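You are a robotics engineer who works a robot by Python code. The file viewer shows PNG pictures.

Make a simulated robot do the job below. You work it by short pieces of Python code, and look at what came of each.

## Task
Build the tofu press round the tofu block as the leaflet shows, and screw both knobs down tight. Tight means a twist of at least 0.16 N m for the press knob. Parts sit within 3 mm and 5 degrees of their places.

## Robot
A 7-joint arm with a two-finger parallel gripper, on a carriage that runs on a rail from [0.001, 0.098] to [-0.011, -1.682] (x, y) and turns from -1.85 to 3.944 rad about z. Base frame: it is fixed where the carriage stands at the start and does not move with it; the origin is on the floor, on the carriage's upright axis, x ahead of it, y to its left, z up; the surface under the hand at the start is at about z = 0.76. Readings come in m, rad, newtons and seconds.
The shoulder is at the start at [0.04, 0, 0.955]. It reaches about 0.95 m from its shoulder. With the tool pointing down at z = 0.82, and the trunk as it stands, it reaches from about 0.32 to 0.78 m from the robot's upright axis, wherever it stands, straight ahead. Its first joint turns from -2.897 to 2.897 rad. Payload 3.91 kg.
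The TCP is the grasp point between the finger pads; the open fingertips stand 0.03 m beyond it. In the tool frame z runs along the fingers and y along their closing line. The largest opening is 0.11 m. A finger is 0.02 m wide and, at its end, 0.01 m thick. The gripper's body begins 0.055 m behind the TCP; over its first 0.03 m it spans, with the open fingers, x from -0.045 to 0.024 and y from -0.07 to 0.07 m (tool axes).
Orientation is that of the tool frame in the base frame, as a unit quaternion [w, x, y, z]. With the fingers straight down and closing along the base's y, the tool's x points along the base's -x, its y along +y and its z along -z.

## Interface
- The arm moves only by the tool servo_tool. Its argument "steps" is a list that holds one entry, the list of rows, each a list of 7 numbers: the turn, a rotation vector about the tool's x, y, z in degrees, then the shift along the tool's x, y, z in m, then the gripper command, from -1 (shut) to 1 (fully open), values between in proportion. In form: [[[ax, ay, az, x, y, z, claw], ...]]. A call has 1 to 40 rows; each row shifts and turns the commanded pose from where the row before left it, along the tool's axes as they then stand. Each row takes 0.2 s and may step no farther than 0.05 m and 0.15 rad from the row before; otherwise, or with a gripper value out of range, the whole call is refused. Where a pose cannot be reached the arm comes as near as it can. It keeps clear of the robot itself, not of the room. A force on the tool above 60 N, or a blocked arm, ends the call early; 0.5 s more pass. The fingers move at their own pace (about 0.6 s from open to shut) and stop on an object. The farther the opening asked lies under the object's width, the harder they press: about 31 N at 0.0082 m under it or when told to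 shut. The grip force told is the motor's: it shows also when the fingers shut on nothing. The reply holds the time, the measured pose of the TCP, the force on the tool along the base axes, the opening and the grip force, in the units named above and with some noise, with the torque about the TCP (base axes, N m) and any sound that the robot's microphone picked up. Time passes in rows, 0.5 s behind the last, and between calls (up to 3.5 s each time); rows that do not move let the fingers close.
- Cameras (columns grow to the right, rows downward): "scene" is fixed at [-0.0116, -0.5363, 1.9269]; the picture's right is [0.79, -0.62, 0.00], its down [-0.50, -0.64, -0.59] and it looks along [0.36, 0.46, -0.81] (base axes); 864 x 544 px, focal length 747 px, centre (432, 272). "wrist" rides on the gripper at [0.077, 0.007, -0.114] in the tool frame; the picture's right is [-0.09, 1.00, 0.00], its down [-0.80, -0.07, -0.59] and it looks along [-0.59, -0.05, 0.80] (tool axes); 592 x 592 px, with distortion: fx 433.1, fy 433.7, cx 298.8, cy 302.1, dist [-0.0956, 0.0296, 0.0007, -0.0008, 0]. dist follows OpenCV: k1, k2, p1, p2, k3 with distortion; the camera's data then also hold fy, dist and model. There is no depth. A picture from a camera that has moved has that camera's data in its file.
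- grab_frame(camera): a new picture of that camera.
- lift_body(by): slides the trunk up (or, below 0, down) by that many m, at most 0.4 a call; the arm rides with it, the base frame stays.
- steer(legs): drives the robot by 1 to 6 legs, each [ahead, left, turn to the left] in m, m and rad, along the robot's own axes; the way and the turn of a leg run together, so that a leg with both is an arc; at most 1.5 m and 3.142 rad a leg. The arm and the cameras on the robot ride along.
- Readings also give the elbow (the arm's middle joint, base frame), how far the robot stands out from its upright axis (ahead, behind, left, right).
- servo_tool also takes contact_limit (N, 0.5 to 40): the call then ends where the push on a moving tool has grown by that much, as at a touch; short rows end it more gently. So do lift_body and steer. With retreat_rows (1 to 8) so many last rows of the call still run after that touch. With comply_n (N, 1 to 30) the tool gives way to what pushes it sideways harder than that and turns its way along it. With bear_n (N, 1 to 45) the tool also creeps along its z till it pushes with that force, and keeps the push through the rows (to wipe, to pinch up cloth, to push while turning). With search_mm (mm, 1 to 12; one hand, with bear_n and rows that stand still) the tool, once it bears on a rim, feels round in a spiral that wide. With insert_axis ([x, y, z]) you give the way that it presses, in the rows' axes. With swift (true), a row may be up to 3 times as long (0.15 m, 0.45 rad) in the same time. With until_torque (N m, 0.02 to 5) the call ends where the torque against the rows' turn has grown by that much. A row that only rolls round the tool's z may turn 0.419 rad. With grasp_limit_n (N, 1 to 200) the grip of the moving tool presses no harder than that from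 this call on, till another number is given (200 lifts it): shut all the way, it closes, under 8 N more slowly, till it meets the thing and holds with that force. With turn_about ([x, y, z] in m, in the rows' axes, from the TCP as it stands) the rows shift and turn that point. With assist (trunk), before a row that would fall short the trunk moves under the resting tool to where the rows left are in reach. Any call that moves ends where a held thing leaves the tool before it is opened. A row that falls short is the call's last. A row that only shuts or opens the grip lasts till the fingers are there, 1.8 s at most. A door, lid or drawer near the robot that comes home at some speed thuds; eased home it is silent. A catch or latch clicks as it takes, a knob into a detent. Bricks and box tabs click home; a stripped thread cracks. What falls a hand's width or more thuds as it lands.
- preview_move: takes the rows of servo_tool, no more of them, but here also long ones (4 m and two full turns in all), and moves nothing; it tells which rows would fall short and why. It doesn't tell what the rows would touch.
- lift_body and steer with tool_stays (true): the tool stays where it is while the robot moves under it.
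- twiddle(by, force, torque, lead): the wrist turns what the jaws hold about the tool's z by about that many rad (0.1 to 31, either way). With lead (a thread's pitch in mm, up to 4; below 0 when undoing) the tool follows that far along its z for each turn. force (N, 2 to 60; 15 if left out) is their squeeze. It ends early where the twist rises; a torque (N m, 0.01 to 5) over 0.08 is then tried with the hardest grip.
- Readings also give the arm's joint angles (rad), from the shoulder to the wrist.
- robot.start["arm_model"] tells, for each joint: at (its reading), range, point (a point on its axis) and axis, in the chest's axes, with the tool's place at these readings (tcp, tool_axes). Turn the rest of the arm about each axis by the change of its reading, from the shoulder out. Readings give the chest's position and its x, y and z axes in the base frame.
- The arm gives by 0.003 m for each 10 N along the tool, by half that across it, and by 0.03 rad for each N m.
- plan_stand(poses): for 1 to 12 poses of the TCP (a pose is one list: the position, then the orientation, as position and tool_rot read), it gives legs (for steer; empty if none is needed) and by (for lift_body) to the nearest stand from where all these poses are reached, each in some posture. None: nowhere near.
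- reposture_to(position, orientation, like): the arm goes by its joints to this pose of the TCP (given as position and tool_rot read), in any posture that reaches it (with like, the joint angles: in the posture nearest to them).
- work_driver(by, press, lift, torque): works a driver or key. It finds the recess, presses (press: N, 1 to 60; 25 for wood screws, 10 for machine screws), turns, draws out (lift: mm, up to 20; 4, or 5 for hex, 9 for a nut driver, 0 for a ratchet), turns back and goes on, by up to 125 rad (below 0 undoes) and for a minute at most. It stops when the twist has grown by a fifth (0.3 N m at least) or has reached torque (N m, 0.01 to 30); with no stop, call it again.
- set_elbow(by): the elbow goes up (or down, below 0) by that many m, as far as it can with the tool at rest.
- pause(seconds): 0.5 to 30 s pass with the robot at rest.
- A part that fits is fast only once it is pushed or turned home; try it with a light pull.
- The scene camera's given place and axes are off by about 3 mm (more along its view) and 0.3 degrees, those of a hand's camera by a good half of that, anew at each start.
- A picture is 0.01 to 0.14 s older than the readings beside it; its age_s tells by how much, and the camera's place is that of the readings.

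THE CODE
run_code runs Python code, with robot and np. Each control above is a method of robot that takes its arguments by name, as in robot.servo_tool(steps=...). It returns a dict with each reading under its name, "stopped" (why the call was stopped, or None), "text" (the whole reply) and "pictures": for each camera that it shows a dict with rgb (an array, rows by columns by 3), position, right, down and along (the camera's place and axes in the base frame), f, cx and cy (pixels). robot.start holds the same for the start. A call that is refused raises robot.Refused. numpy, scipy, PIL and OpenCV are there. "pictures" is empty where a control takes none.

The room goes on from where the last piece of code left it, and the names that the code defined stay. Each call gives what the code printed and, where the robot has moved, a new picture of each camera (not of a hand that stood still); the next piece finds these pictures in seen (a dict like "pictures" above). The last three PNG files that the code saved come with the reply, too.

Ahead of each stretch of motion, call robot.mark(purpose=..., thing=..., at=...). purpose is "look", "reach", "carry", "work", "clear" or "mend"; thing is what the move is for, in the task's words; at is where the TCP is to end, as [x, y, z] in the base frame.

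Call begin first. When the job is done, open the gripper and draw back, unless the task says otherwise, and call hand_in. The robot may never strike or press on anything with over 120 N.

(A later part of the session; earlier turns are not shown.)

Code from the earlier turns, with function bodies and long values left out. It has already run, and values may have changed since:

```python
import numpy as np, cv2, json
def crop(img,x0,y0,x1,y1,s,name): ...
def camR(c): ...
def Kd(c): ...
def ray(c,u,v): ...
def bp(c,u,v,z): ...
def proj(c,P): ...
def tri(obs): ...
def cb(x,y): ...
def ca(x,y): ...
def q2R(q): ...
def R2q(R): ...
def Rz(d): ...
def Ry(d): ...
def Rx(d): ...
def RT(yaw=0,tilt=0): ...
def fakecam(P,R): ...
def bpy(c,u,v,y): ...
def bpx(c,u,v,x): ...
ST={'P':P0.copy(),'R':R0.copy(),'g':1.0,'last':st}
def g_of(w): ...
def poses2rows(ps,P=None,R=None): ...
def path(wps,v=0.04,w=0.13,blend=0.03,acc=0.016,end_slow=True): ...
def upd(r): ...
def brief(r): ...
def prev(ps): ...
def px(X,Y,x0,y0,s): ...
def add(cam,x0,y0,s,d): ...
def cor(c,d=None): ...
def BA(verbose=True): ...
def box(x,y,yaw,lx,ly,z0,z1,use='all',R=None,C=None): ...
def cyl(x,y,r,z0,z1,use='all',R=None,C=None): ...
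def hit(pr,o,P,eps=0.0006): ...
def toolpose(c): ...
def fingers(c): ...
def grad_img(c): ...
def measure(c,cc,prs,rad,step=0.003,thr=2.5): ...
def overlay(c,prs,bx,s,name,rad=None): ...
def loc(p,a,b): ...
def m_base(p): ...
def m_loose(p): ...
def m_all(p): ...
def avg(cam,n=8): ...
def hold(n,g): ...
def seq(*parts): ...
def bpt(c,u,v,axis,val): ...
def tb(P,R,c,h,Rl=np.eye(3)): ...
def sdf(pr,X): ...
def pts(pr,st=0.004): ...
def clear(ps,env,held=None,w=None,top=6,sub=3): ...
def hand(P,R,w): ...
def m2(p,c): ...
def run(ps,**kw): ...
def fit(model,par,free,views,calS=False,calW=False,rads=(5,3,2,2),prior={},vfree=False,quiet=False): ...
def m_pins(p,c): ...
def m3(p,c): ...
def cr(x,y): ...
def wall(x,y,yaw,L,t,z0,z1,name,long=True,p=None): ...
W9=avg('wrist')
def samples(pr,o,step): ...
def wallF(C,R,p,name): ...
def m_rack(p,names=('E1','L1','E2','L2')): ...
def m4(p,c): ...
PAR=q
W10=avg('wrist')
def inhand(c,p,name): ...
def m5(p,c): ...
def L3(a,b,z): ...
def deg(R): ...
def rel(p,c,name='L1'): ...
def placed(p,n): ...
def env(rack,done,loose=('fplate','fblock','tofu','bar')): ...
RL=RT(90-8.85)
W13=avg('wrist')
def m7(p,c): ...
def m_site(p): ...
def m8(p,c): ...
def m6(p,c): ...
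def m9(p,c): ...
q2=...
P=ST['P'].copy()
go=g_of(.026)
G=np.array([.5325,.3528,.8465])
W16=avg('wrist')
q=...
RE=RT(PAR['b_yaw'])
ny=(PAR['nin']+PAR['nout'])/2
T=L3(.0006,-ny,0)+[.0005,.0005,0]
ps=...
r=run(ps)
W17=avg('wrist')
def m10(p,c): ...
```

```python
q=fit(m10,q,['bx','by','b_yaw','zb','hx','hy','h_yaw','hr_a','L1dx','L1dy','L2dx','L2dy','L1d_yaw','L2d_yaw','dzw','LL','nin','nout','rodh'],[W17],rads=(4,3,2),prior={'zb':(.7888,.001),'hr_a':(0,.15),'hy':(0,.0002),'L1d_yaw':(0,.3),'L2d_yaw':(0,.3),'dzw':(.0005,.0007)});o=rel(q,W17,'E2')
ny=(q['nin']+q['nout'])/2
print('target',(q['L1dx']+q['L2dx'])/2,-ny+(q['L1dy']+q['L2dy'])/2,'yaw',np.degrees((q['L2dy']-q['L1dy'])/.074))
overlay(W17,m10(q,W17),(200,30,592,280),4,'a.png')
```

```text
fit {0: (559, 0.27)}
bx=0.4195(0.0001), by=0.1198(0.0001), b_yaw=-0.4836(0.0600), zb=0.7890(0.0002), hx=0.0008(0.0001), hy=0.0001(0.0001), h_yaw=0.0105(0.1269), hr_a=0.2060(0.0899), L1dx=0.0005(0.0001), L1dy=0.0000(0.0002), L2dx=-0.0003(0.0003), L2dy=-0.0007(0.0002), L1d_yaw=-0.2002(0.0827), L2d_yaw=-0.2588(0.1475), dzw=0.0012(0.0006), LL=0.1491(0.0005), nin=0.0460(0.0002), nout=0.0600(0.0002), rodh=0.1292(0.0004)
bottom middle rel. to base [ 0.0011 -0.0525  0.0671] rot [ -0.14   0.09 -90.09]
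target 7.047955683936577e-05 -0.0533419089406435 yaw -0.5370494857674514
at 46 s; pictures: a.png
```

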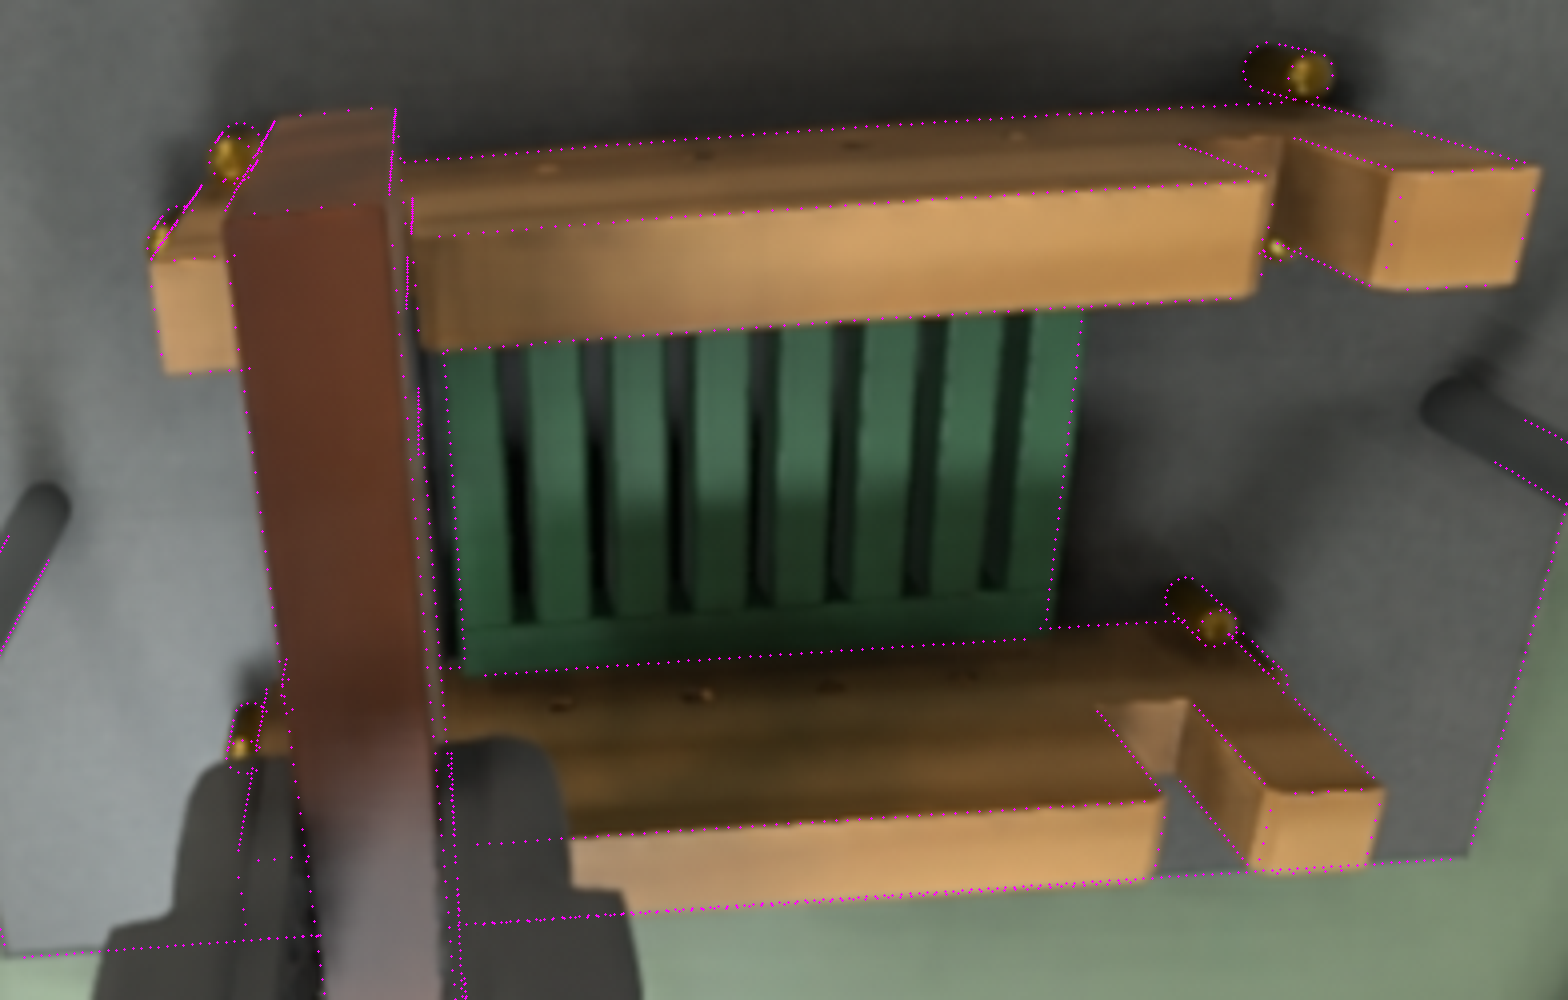

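```python
T=np.r_[ST['P'][:2]+[-.0009,-.0006],0];RE2=RT(PAR['b_yaw']-.15)
ps=path([(T+[0,0,.929],RE2,-1,.005),(T+[0,0,.905],RE2,-1,.005),(T+[0,0,.862],RE2,-1,.004)],blend=.002,end_slow=False)
r=run(ps,contact_limit=8)
print(ST['P'])
W18=avg('wrist');q3=fit(m10,q,['bx','by','b_yaw','zb','hx','hy','hz','h_yaw','L1dx','L1dy','L2dx','L2dy','dzw'],[W18],rads=(6,4,3,2),prior={'zb':(.7888,.001)});o=rel(q3,W18,'E2')
overlay(W18,m10(q3,W18),(0,0,592,380),2.6,'a.png')
S5=avg('scene',8);crop(S5['rgb'],340,220,480,360,8,'b.png')
```

```text
t 50.1 pos [0.422, 0.0666, 0.87] rot [-0.34  0.23 -0.46] F [-0.8, 0.4, 0.0] T [0.02, -0.02, -0.01] w 0.011 gf 31.1 stop stopped in row 17: the force on the tool changed by as much as was asked; the commanded pose now lies on the row's line, as far along as the tool got
    joint angles: [-0.206, 0.22, -0.033, 2.192, 0.005, 0.733, 0.18]
    joints allow a turn about the tool's z of: [3.84, -4.189]
    stopped in row 17: the force on the tool changed by as much as was asked; the commanded pose now lies on the row's line, as far along as the tool got
[0.4199 0.0662 0.87  ]
fit {0: (377, 0.23)}
bx=0.4202(0.0001), by=0.1205(0.0001), b_yaw=-0.2919(0.0408), zb=0.7901(0.0002), hx=0.0003(0.0002), hy=-0.0002(0.0001), hz=0.0223(0.0011), h_yaw=-0.0039(0.1162), L1dx=0.0007(0.0001), L1dy=0.0002(0.0001), L2dx=-0.0004(0.0002), L2dy=-0.0006(0.0002), dzw=0.0015(0.0003)
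bottom middle rel. to base [ 0.0005 -0.0532 -0.0009] rot [ -0.11   0.13 -90.18]
at 50 s; pictures: scene, wrist, a.png, b.png
```

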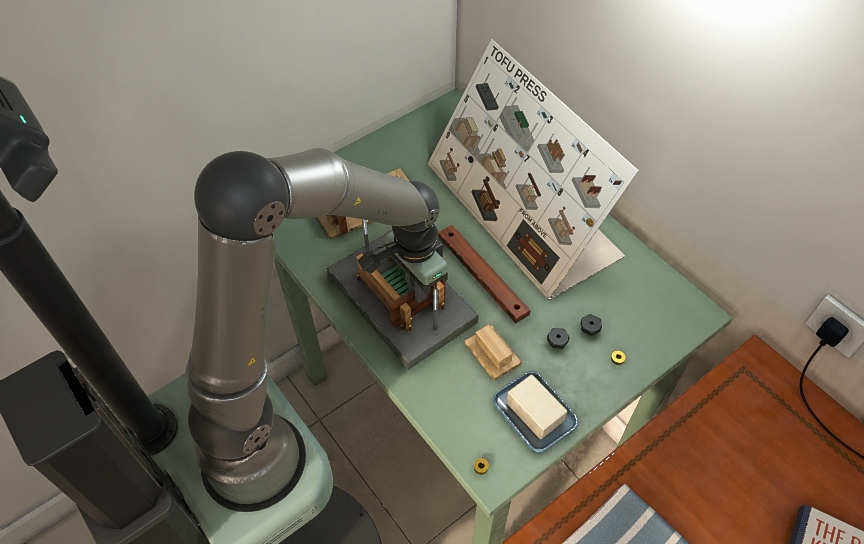

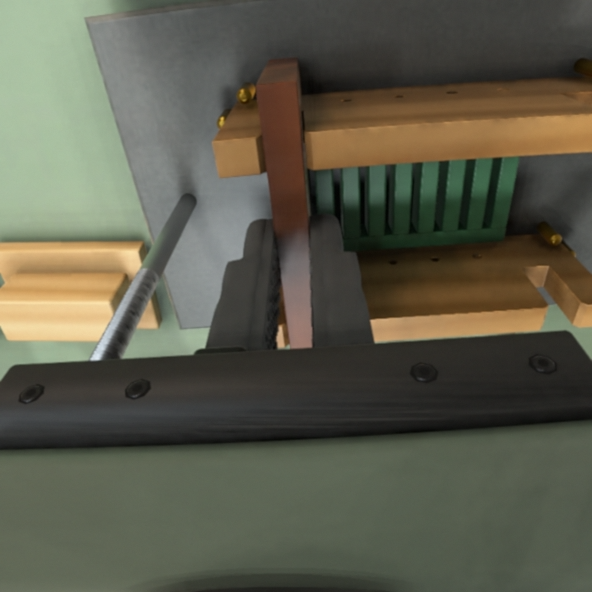

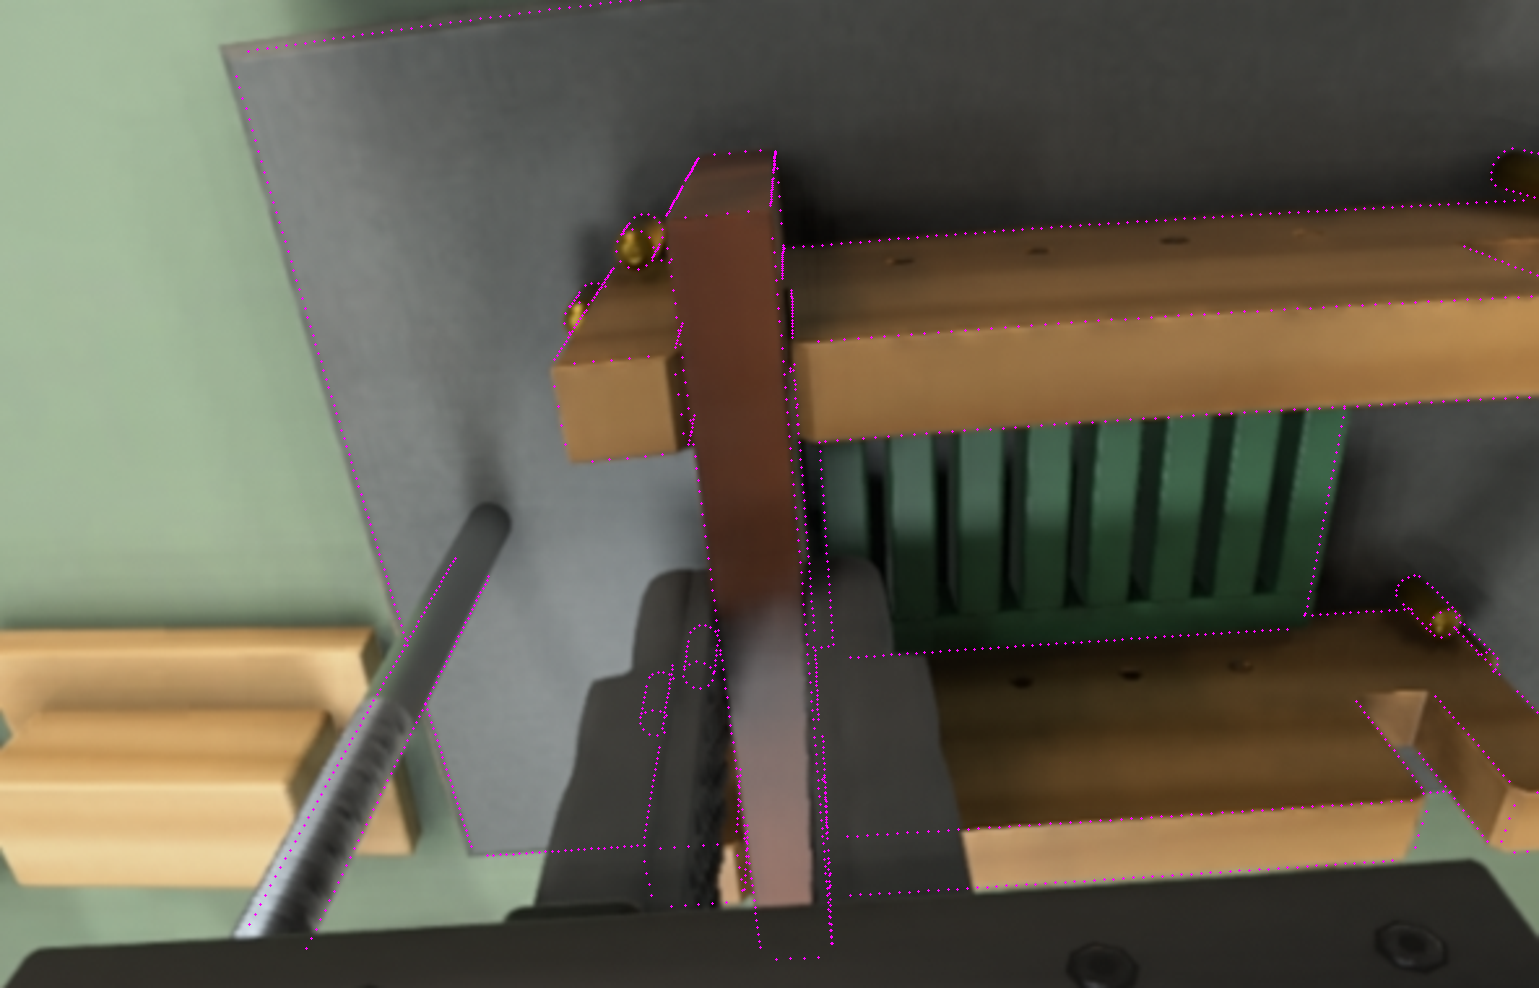

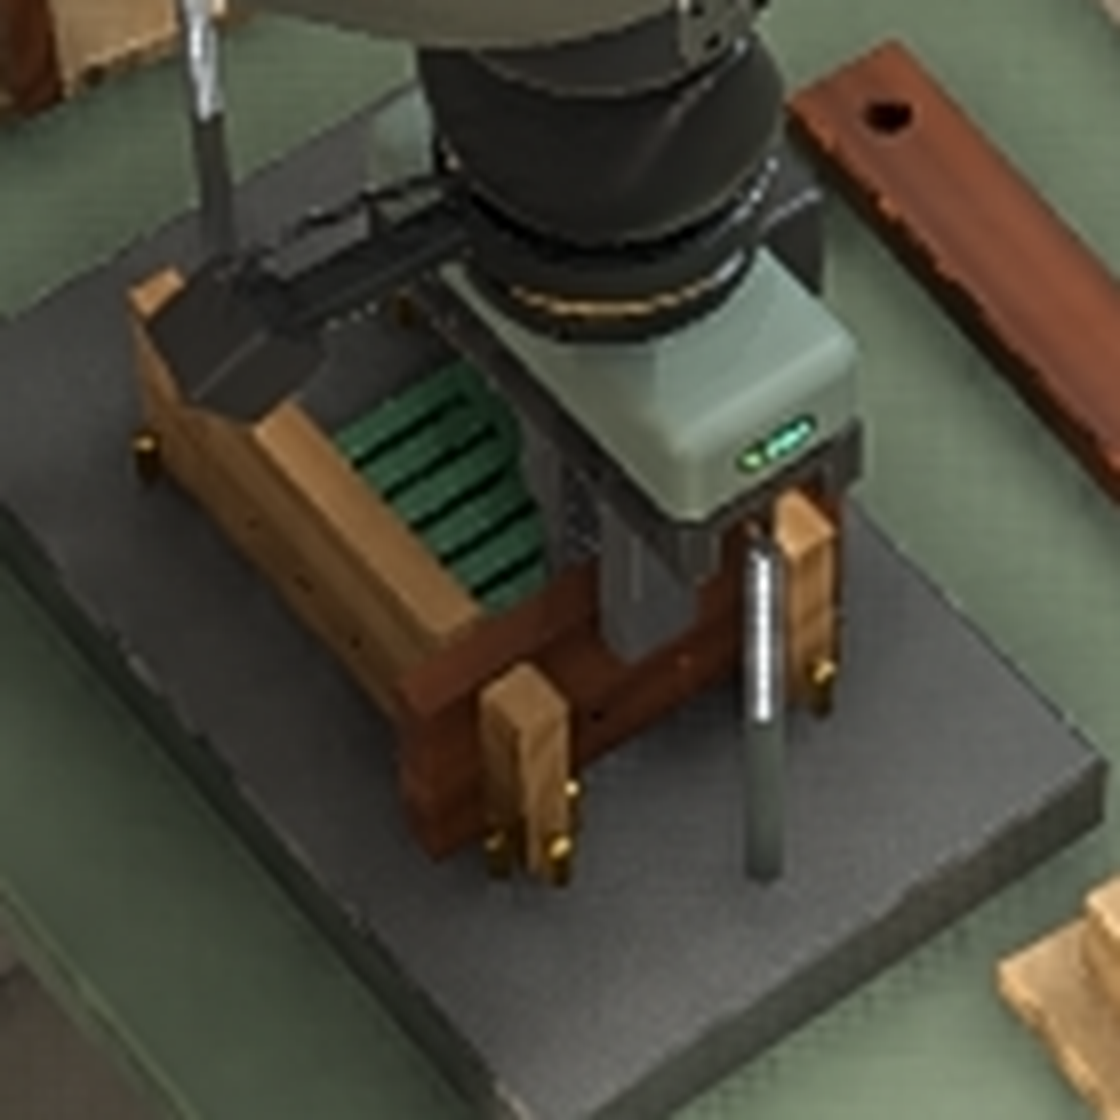

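```python
for k in('LL','nin','nout','L1dx','L1dy','L2dx','L2dy'): PAR[k]=q[k]
PAR.update(E2s=-1,E1s=1,E2dx=.0003,E2dy=-.0003,rodh=.1285,dzw=.001)
P=ST['P'].copy();go=g_of(.026)
G=np.array([.4325,.3680,.8465])
ps=seq(lambda:[(P,ST['R'],go)],lambda:path([(P+[0,0,.065],None,go,.03),((.428,.17,.972),RT(32),g_of(.03)),((.432,.30,.968),RT(68),g_of(.034)),(G+[0,-.003,.06],RL,g_of(.034)),(G+[0,0,.025],RL,g_of(.032)),(G,RL,g_of(.028),.02)],blend=.03))
clear(ps,env(('E1',),['L1','L2','E2']),top=10)
robot.mark(purpose='clear',thing='first end wall',at=P.tolist())
r=run(ps[:1])
robot.mark(purpose='reach',thing='second end wall',at=G.tolist())
r=run(ps[1:])
W19=avg('wrist');print(toolpose(W19)[0],deg(toolpose(W19)[1]))
q=dict(PAR);q.update(hx=0,hy=0,hz=.02,h_yaw=0,hr_a=0,hp_a=0)
q=fit(lambda p,c:inhand(c,p,'E1'),q,['hx','hy','hz','h_yaw','hr_a'],[W19],rads=(7,4,3,2),prior={'hr_a':(0,.3),'hz':(.02,.0015)})
overlay(W19,inhand(W19,q,'E1'),(150,0,450,380),3,'a.png')
```

```text
n 19 clear: [(('tip-1', 'E2t'), np.float64(-2.5), 0), (('tip1', 'E2t'), np.float64(-0.8), 0), (('body', 'rod-1'), np.float64(7.7), 0), (('tip-1', 'E1t'), np.float64(7.7), 18), (('tip1', 'E1t'), np.float64(8.3), 18), (('fin-1', 'E1t'), np.float64(17.5), 18), (('fin1', 'E1t'), np.float64(17.8), 18), (('fin-1', 'E2t'), np.float64(17.9), 0), (('fin1', 'E2t'), np.float64(17.9), 0), (('tip-1', 'E1m'), np.float64(19.1), 18)]
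t 50.7 pos [0.4219, 0.0666, 0.8699] rot [-0.34  0.23 -0.46] F [-0.2, -0.1, 0.0] T [-0.02, -0.03, -0.04] w 0.0257 gf 0.1 stop None
    mean force: [0.45, -0.03, -0.07]
    joint angles: [-0.206, 0.22, -0.033, 2.194, 0.005, 0.733, 0.18]
    joints allow a turn about the tool's z of: [3.84, -4.189]
t 55.0 pos [0.4334, 0.368, 0.8449] rot [-0.37  0.25 81.08] F [-0.2, 0.1, -0.9] T [-0.01, 0.0, -0.02] w 0.0283 gf 0.1 stop None
    joint angles: [-0.536, 0.599, 0.297, 1.689, -0.22, 0.89, -0.492]
    joints allow a turn about the tool's z of: [4.363, -3.142]
[0.4327 0.3679 0.8453] [-0.25  0.33 81.16]
fit {0: (133, 0.27)}
hx=-0.0001(0.0001), hy=-0.0003(0.0001), hz=0.0191(0.0009), h_yaw=-0.1008(0.0762), hr_a=-0.0448(0.1034)
at 55 s; pictures: scene, wrist, a.png
```

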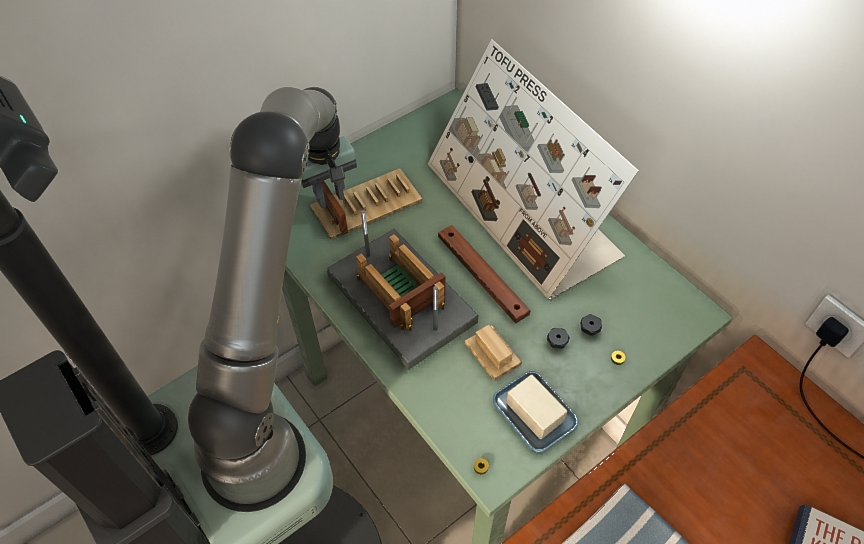

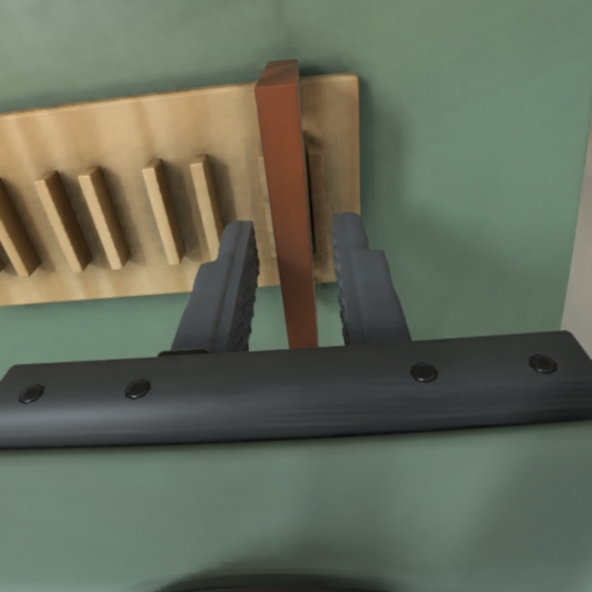

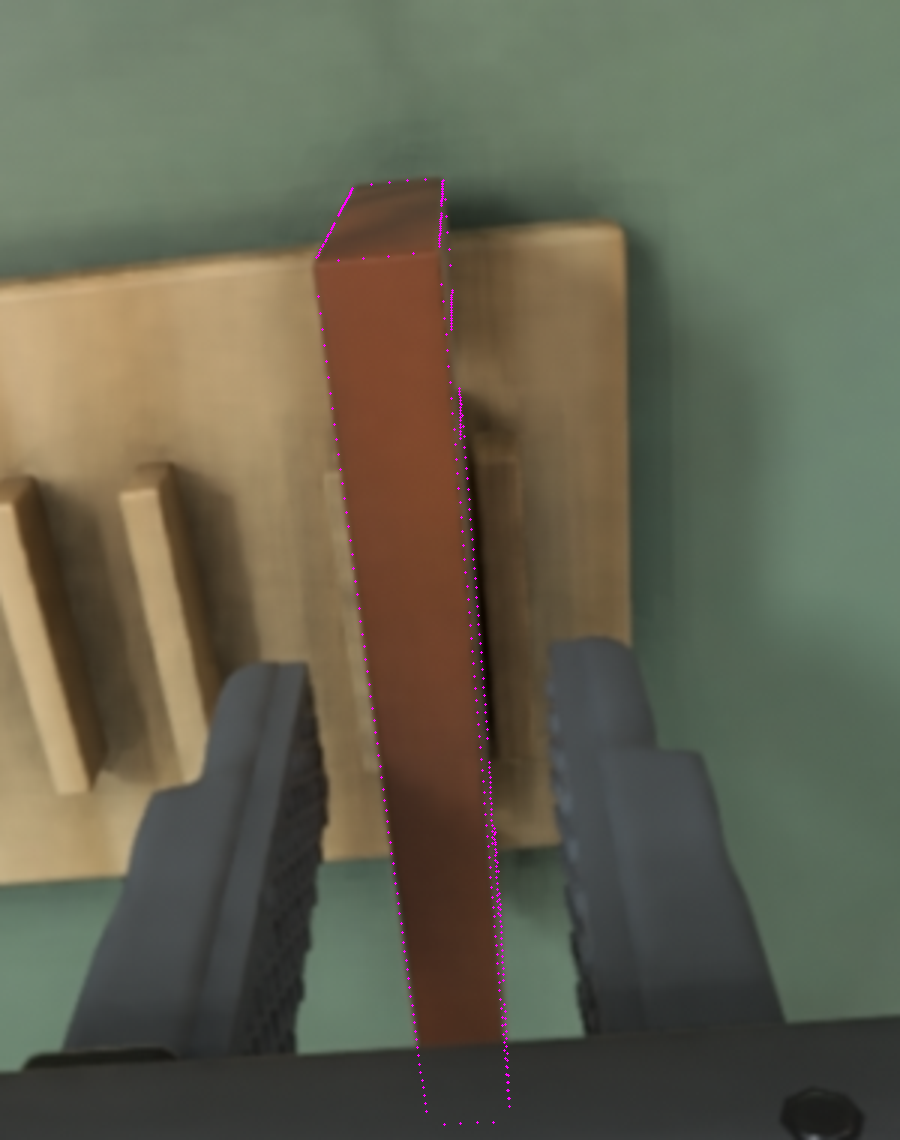

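```python
r=run([(G,RL,-1)])
assert 0.009<r['gripper_width']<0.014
ny=(PAR['nin']+PAR['nout'])/2
T=L3(0,ny,0)+[-.0005,0,0];RE2=RT(PAR['b_yaw']-.15)
ps=path([(G+[0,0,.08],RL,-1,.03),((.43,.32,1.005),RT(55),-1),((.423,.22,1.028),RT(18),-1),(T+[0,0,1.0],RE2,-1),(T+[0,0,.932],RE2,-1,.02)],blend=.035)
clear(ps,env((),['L1','L2','E2']),held=((0,0,.049),(.058,.006,.03)),w=.012,top=10)
```

```text
t 55.5 pos [0.4335, 0.3679, 0.845] rot [-0.25  0.12 81.24] F [0.1, -0.4, -0.1] T [-0.02, 0.0, 0.01] w 0.0108 gf 31.0 stop None
    mean force: [0.29, -0.07, -0.02]
    joint angles: [-0.536, 0.599, 0.297, 1.689, -0.22, 0.89, -0.492]
    joints allow a turn about the tool's z of: [4.363, -3.142]
n 19 clear: [(('held', 'L2e1'), np.float64(3.9), 18), (('held', 'L1e1'), np.float64(4.0), 18), (('held', 'L1m'), np.float64(4.0), 18), (('held', 'L2m'), np.float64(4.2), 18), (('held', 'rod1'), np.float64(24.4), 13), (('fin1', 'rod1'), np.float64(29.4), 18), (('tip1', 'rod1'), np.float64(32.0), 17), (('held', 'L1b'), np.float64(34.9), 18), (('held', 'L2b'), np.float64(34.9), 18), (('held', 'pin1-11'), np.float64(50.5), 18)]
at 56 s; pictures: scene, wrist
```

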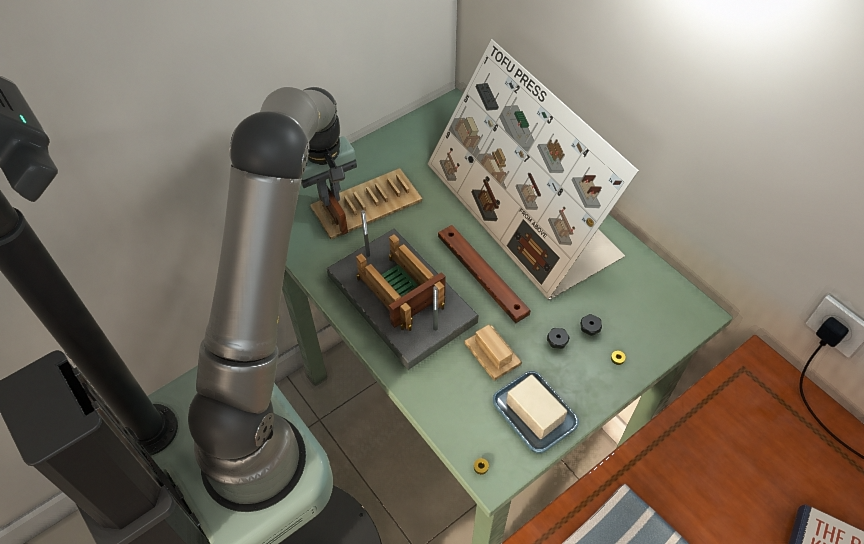

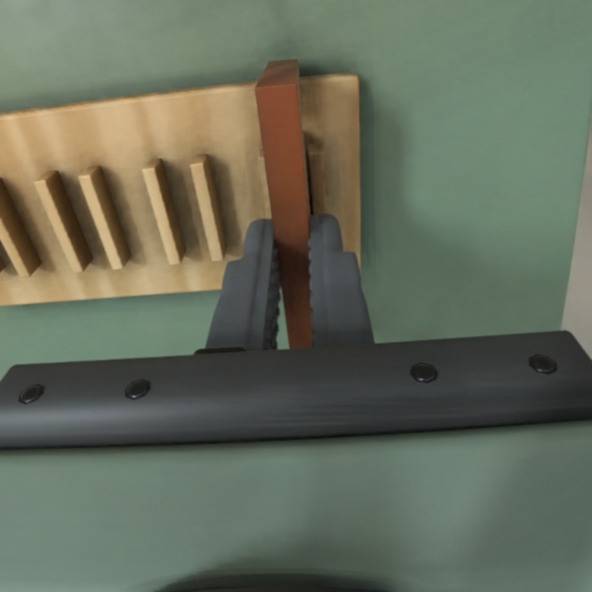

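```python
ps=path([(G+[0,0,.08],RL,-1,.03),((.43,.32,1.005),RT(55),-1),((.423,.22,1.028),RT(18),-1),(T+[0,0,1.0],RE2,-1),(T+[0,0,.934],RE2,-1,.02)],blend=.035)
robot.mark(purpose='carry',thing='second end wall',at=(T+[0,0,.868]).tolist())
r=run(ps)
W20=avg('wrist');print(toolpose(W20)[0],deg(toolpose(W20)[1]))
def m11(p,c):
    d=m_site(p);d.update(placed(p,'L1'));d.update(placed(p,'L2'));d.update(placed(p,'E2'));d.update(inhand(c,p,'E1'));return d
q.update(hy=0,hr_a=0,L1d_yaw=0,L2d_yaw=0,E2dz=0,E2d_yaw=0,by=.1195)
q=fit(m11,q,['bx','by','b_yaw','zb','hx','hy','h_yaw','hr_a','L1dx','L1dy','L2dx','L2dy','L1d_yaw','L2d_yaw','dzw','E2dx','E2dy','E2dz','E2d_yaw'],[W20],rads=(5,4,3,2),prior={'zb':(.7888,.001),'hr_a':(0,.15),'hy':(0,.0002),'L1d_yaw':(0,.3),'L2d_yaw':(0,.3),'dzw':(.001,.0007)});o=rel(q,W20,'E1')
print('target',(q['L1dx']+q['L2dx'])/2-np.radians(q['L1d_yaw']+q['L2d_yaw'])/2*ny,ny+(q['L1dy']+q['L2dy'])/2,'yaw',np.degrees((q['L2dy']-q['L1dy'])/.074))
overlay(W20,m11(q,W20),(0,0,450,330),3.4,'a.png')
```

```text
t 59.8 pos [0.421, 0.1728, 0.9331] rot [-0.11  0.11 -0.46] F [0.5, -0.2, -0.5] T [0.03, 0.0, 0.04] w 0.0108 gf 30.8 stop None
    joint angles: [-0.377, 0.185, 0.056, 2.023, -0.019, 0.937, 0.449]
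    joints allow a turn about the tool's z of: [2.618, -3.491]
[0.4212 0.1724 0.933 ] [-0.26  0.11 -0.39]
fit {0: (579, 0.22)}
bx=0.4203(0.0001), by=0.1198(0.0001), b_yaw=-0.4727(0.0581), zb=0.7889(0.0002), hx=0.0002(0.0001), hy=-0.0002(0.0001), h_yaw=-0.0875(0.1276), hr_a=0.0803(0.0899), L1dx=0.0006(0.0001), L1dy=0.0007(0.0001), L2dx=-0.0004(0.0002), L2dy=0.0008(0.0003), L1d_yaw=0.0293(0.0924), L2d_yaw=0.1520(0.1454), dzw=0.0020(0.0004), E2dx=0.0006(0.0002), E2dy=-0.0004(0.0003), E2dz=-0.0015(0.0006), E2d_yaw=0.0381(0.1154)
bottom middle rel. to base [0.0002 0.0521 0.0657] rot [ -0.23  -0.05 -90.  ]
target 3.5885310841340704e-05 0.05376616754402915 yaw 0.06040853761219155
at 60 s; pictures: scene, wrist, a.png
```

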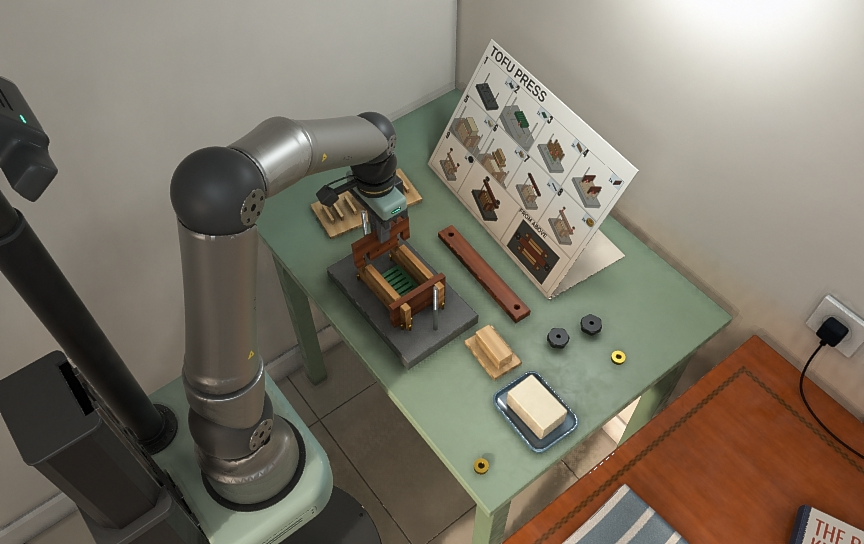

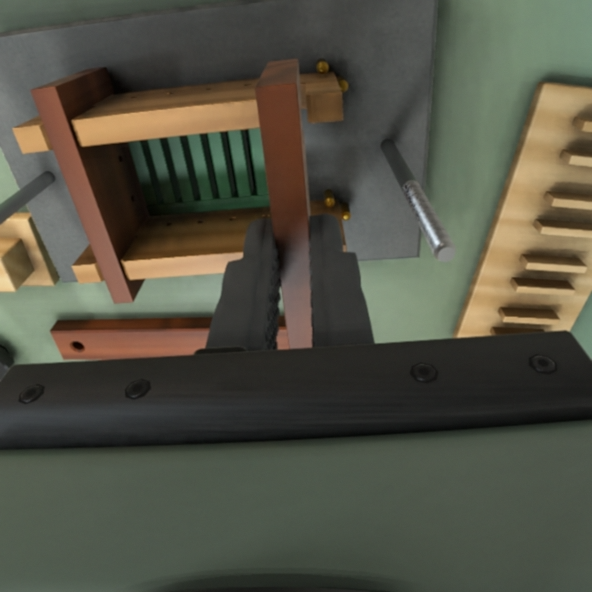

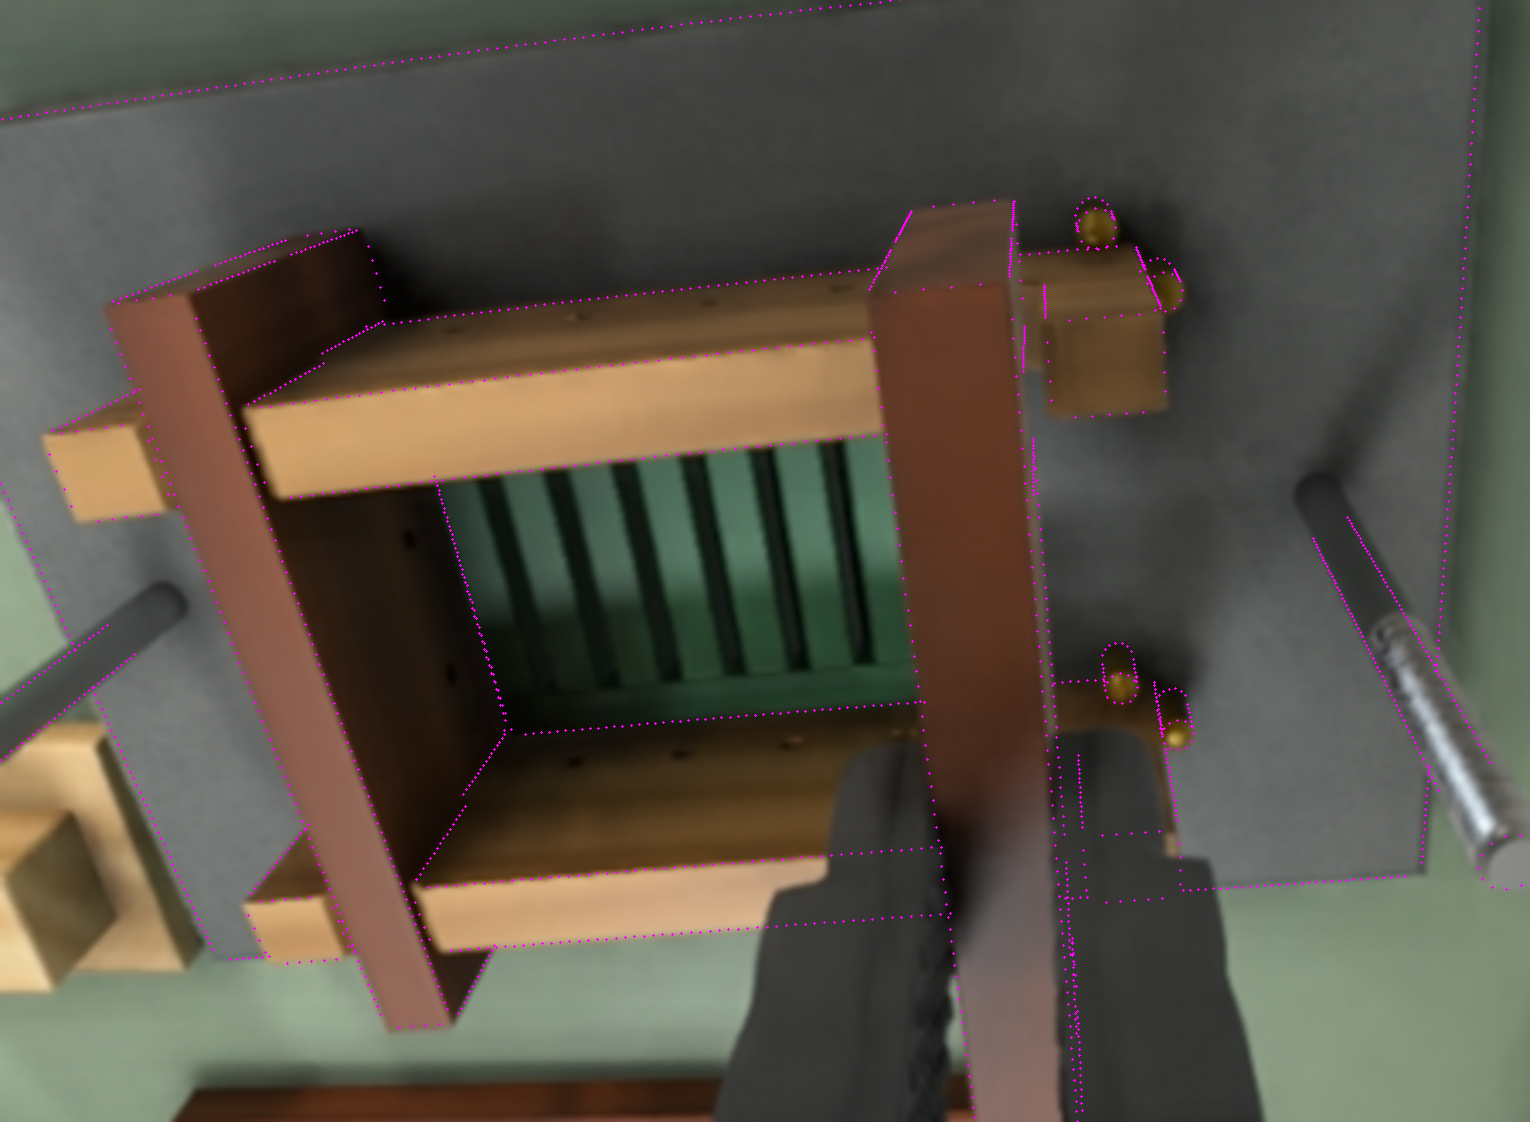

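```python
T=np.r_[ST['P'][:2]+[-.0001,.0015],0]
ps=path([(T+[0,0,.929],RE2,-1,.005),(T+[0,0,.905],RE2,-1,.005),(T+[0,0,.862],RE2,-1,.004)],blend=.002,end_slow=False)
r=run(ps,contact_limit=8)
print(ST['P'])
W21=avg('wrist');q3=fit(m11,q,['bx','by','b_yaw','zb','hx','hy','hz','h_yaw','L1dx','L1dy','L2dx','L2dy','dzw'],[W21],rads=(6,4,3,2),prior={'zb':(.7888,.001)});o=rel(q3,W21,'E1')
S5=avg('scene',8);crop(S5['rgb'],330,200,470,340,8,'b.png')
```

```text
t 63.9 pos [0.4213, 0.1733, 0.866] rot [-0.11  0.23 -0.46] F [0.2, -0.8, -0.1] T [0.05, 0.02, -0.03] w 0.0108 gf 30.8 stop stopped in row 17: the force on the tool changed by as much as was asked; the commanded pose now lies on the row's line, as far along as the tool got
    joint angles: [-0.38, 0.293, 0.056, 2.094, -0.03, 0.759, 0.461]
    joints allow a turn about the tool's z of: [3.491, -4.363]
    stopped in row 17: the force on the tool changed by as much as was asked; the commanded pose now lies on the row's line, as far along as the tool got
[0.4199 0.1731 0.866 ]
fit {0: (377, 0.25)}
bx=0.4197(0.0001), by=0.1199(0.0001), b_yaw=-0.4076(0.0416), zb=0.7893(0.0002), hx=0.0001(0.0002), hy=-0.0002(0.0001), hz=0.0186(0.0011), h_yaw=-0.0748(0.1209), L1dx=0.0005(0.0001), L1dy=0.0008(0.0001), L2dx=-0.0006(0.0002), L2dy=0.0011(0.0002), dzw=0.0019(0.0002)
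bottom middle rel. to base [ 0.0001  0.0532 -0.    ] rot [ -0.24   0.08 -89.97]
at 64 s; pictures: scene, wrist, b.png
```

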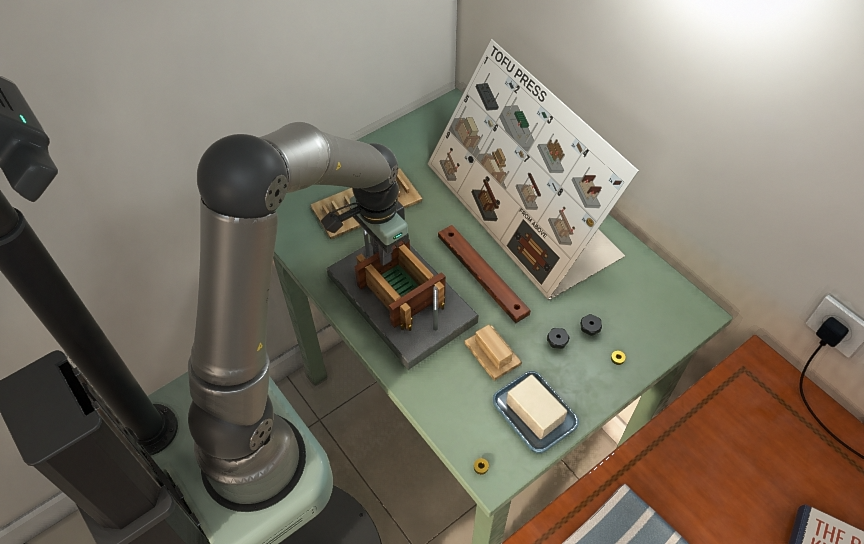

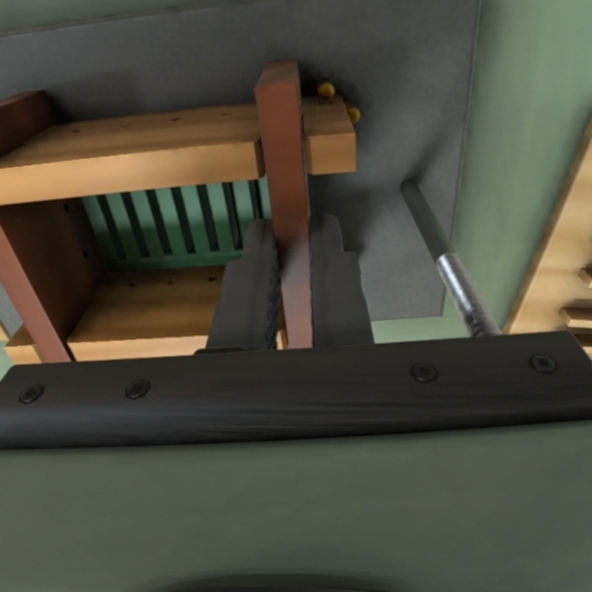

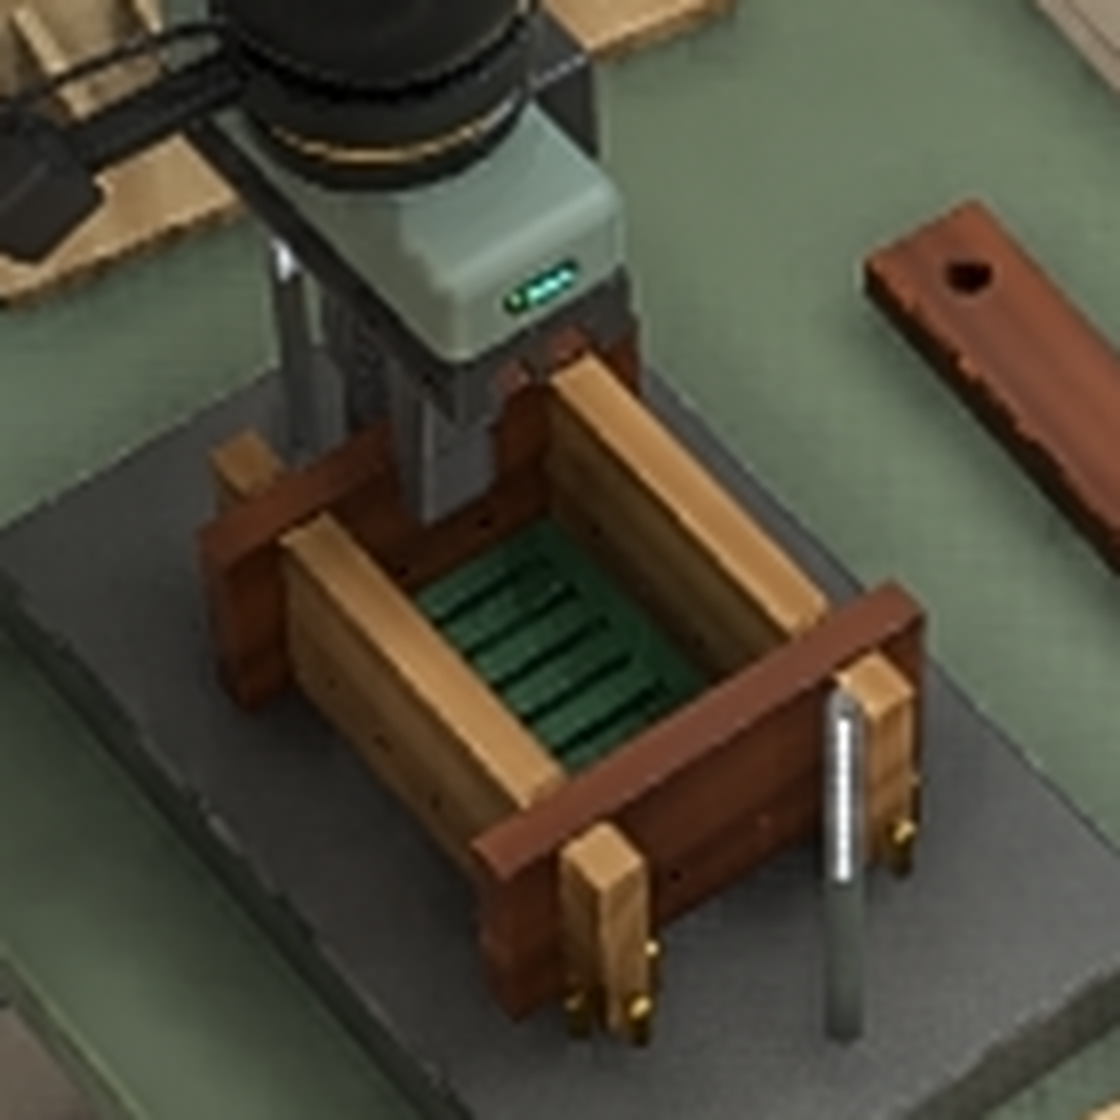

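```python
PAR.update(E1dx=.0001,E1dy=.0003,E2dy=-.0004,L1dx=.0006,L2dx=-.0005,L1dy=.0003,L2dy=.0002)
P=ST['P'].copy();go=g_of(.026)
G=np.array([PAR['tx'],PAR['ty']+.0003,.8215]);RG=RT(90+PAR['t_yaw'])
DONE=['L1','L2','E1','E2']
ps=seq(lambda:[(P,ST['R'],go)],lambda:path([(P+[0,0,.06],None,go,.03),((.435,.06,.975),RT(28),g_of(.05)),((.452,-.08,.968),RT(65),g_of(.075)),(G+[0,.005,.08],RG,g_of(.08)),(G+[0,0,.03],RG,g_of(.078)),(G,RG,g_of(.074),.02)],blend=.035))
clear(ps,env((),DONE),top=12)
robot.mark(purpose='clear',thing='second end wall',at=P.tolist())
r=run(ps[:1])
robot.mark(purpose='reach',thing='tofu block',at=G.tolist())
r=run(ps[1:])
W22=avg('wrist');print(toolpose(W22)[0],deg(toolpose(W22)[1]))
def tofu_h(p,c):
    P,R=toolpose(c);Rw=R@np.array([[0,-1,0],[-1,0,0],[0,0,-1.]]).T@Rz(p['h_yaw'])@Ry(p['hr_a'])@Rx(p['hp_a'])
    C=P+R@np.array([p['hx'],p['hy'],p['hz']])-Rw[:,2]*p['tH']/2
    return {'tofu':dict(t='b',C=C,R=Rw,h=np.array([p['tlx'],p['tly'],p['tH']])/2,use='all')}
q=dict(PAR);q.update(hx=0,hy=0,hz=.02,h_yaw=0,hr_a=0,hp_a=0,tH=.036)
q=fit(tofu_h,q,['hx','hy','hz','h_yaw','tH','tly'],[W22],rads=(7,4,3,2))
overlay(W22,tofu_h(q,W22),(0,0,592,380),2.6,'a.png')
S6=avg('scene',12);crop(S6['rgb'],330,200,490,360,7,'b.png')
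```

```text
n 20 clear: [(('tip-1', 'E1t'), np.float64(-2.8), 0), (('tip1', 'E1t'), np.float64(-0.5), 0), (('body', 'rod1'), np.float64(3.7), 0), (('tip1', 'tofu'), np.float64(9.3), 19), (('tip-1', 'tofu'), np.float64(9.3), 19), (('fin-1', 'E1t'), np.float64(13.9), 0), (('fin1', 'E1t'), np.float64(13.9), 0), (('tip-1', 'E1m'), np.float64(15.7), 0), (('tip1', 'E1m'), np.float64(15.7), 0), (('fin1', 'rod1'), np.float64(18.5), 0), (('fin1', 'tofu'), np.float64(19.4), 19), (('fin-1', 'tofu'), np.float64(19.4), 19)]
t 64.2 pos [0.4213, 0.1732, 0.8659] rot [-0.11  0.23 -0.46] F [-0.9, 0.5, -1.1] T [-0.01, 0.0, -0.01] w 0.0259 gf 0.1 stop None
    mean force: [-0.57, -0.17, 0.21]
    joint angles: [-0.38, 0.293, 0.056, 2.094, -0.028, 0.759, 0.461]
    joints allow a turn about the tool's z of: [3.491, -4.363]
t 68.5 pos [0.4598, -0.205, 0.8236] rot [ 0.13 -0.13 90.32] F [-0.1, 0.1, 1.0] T [-0.03, -0.01, 0.03] w 0.0742 gf 0.1 stop None
    joint angles: [0.375, 0.471, -0.098, 1.967, 0.073, 0.707, -2.094]
    joints allow a turn about the tool's z of: [5.934, -1.92]
[ 0.4603 -0.2062  0.8229] [ 0.17 -0.17 90.24]
fit {0: (106, 0.21)}
hx=0.0003(0.0134), hy=-0.0007(0.0001), hz=0.0227(0.0002), h_yaw=-0.3821(0.1069), tH=0.0440(0.0007), tly=0.0869(0.0268)
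at 68 s; pictures: scene, wrist, a.png, b.png
```

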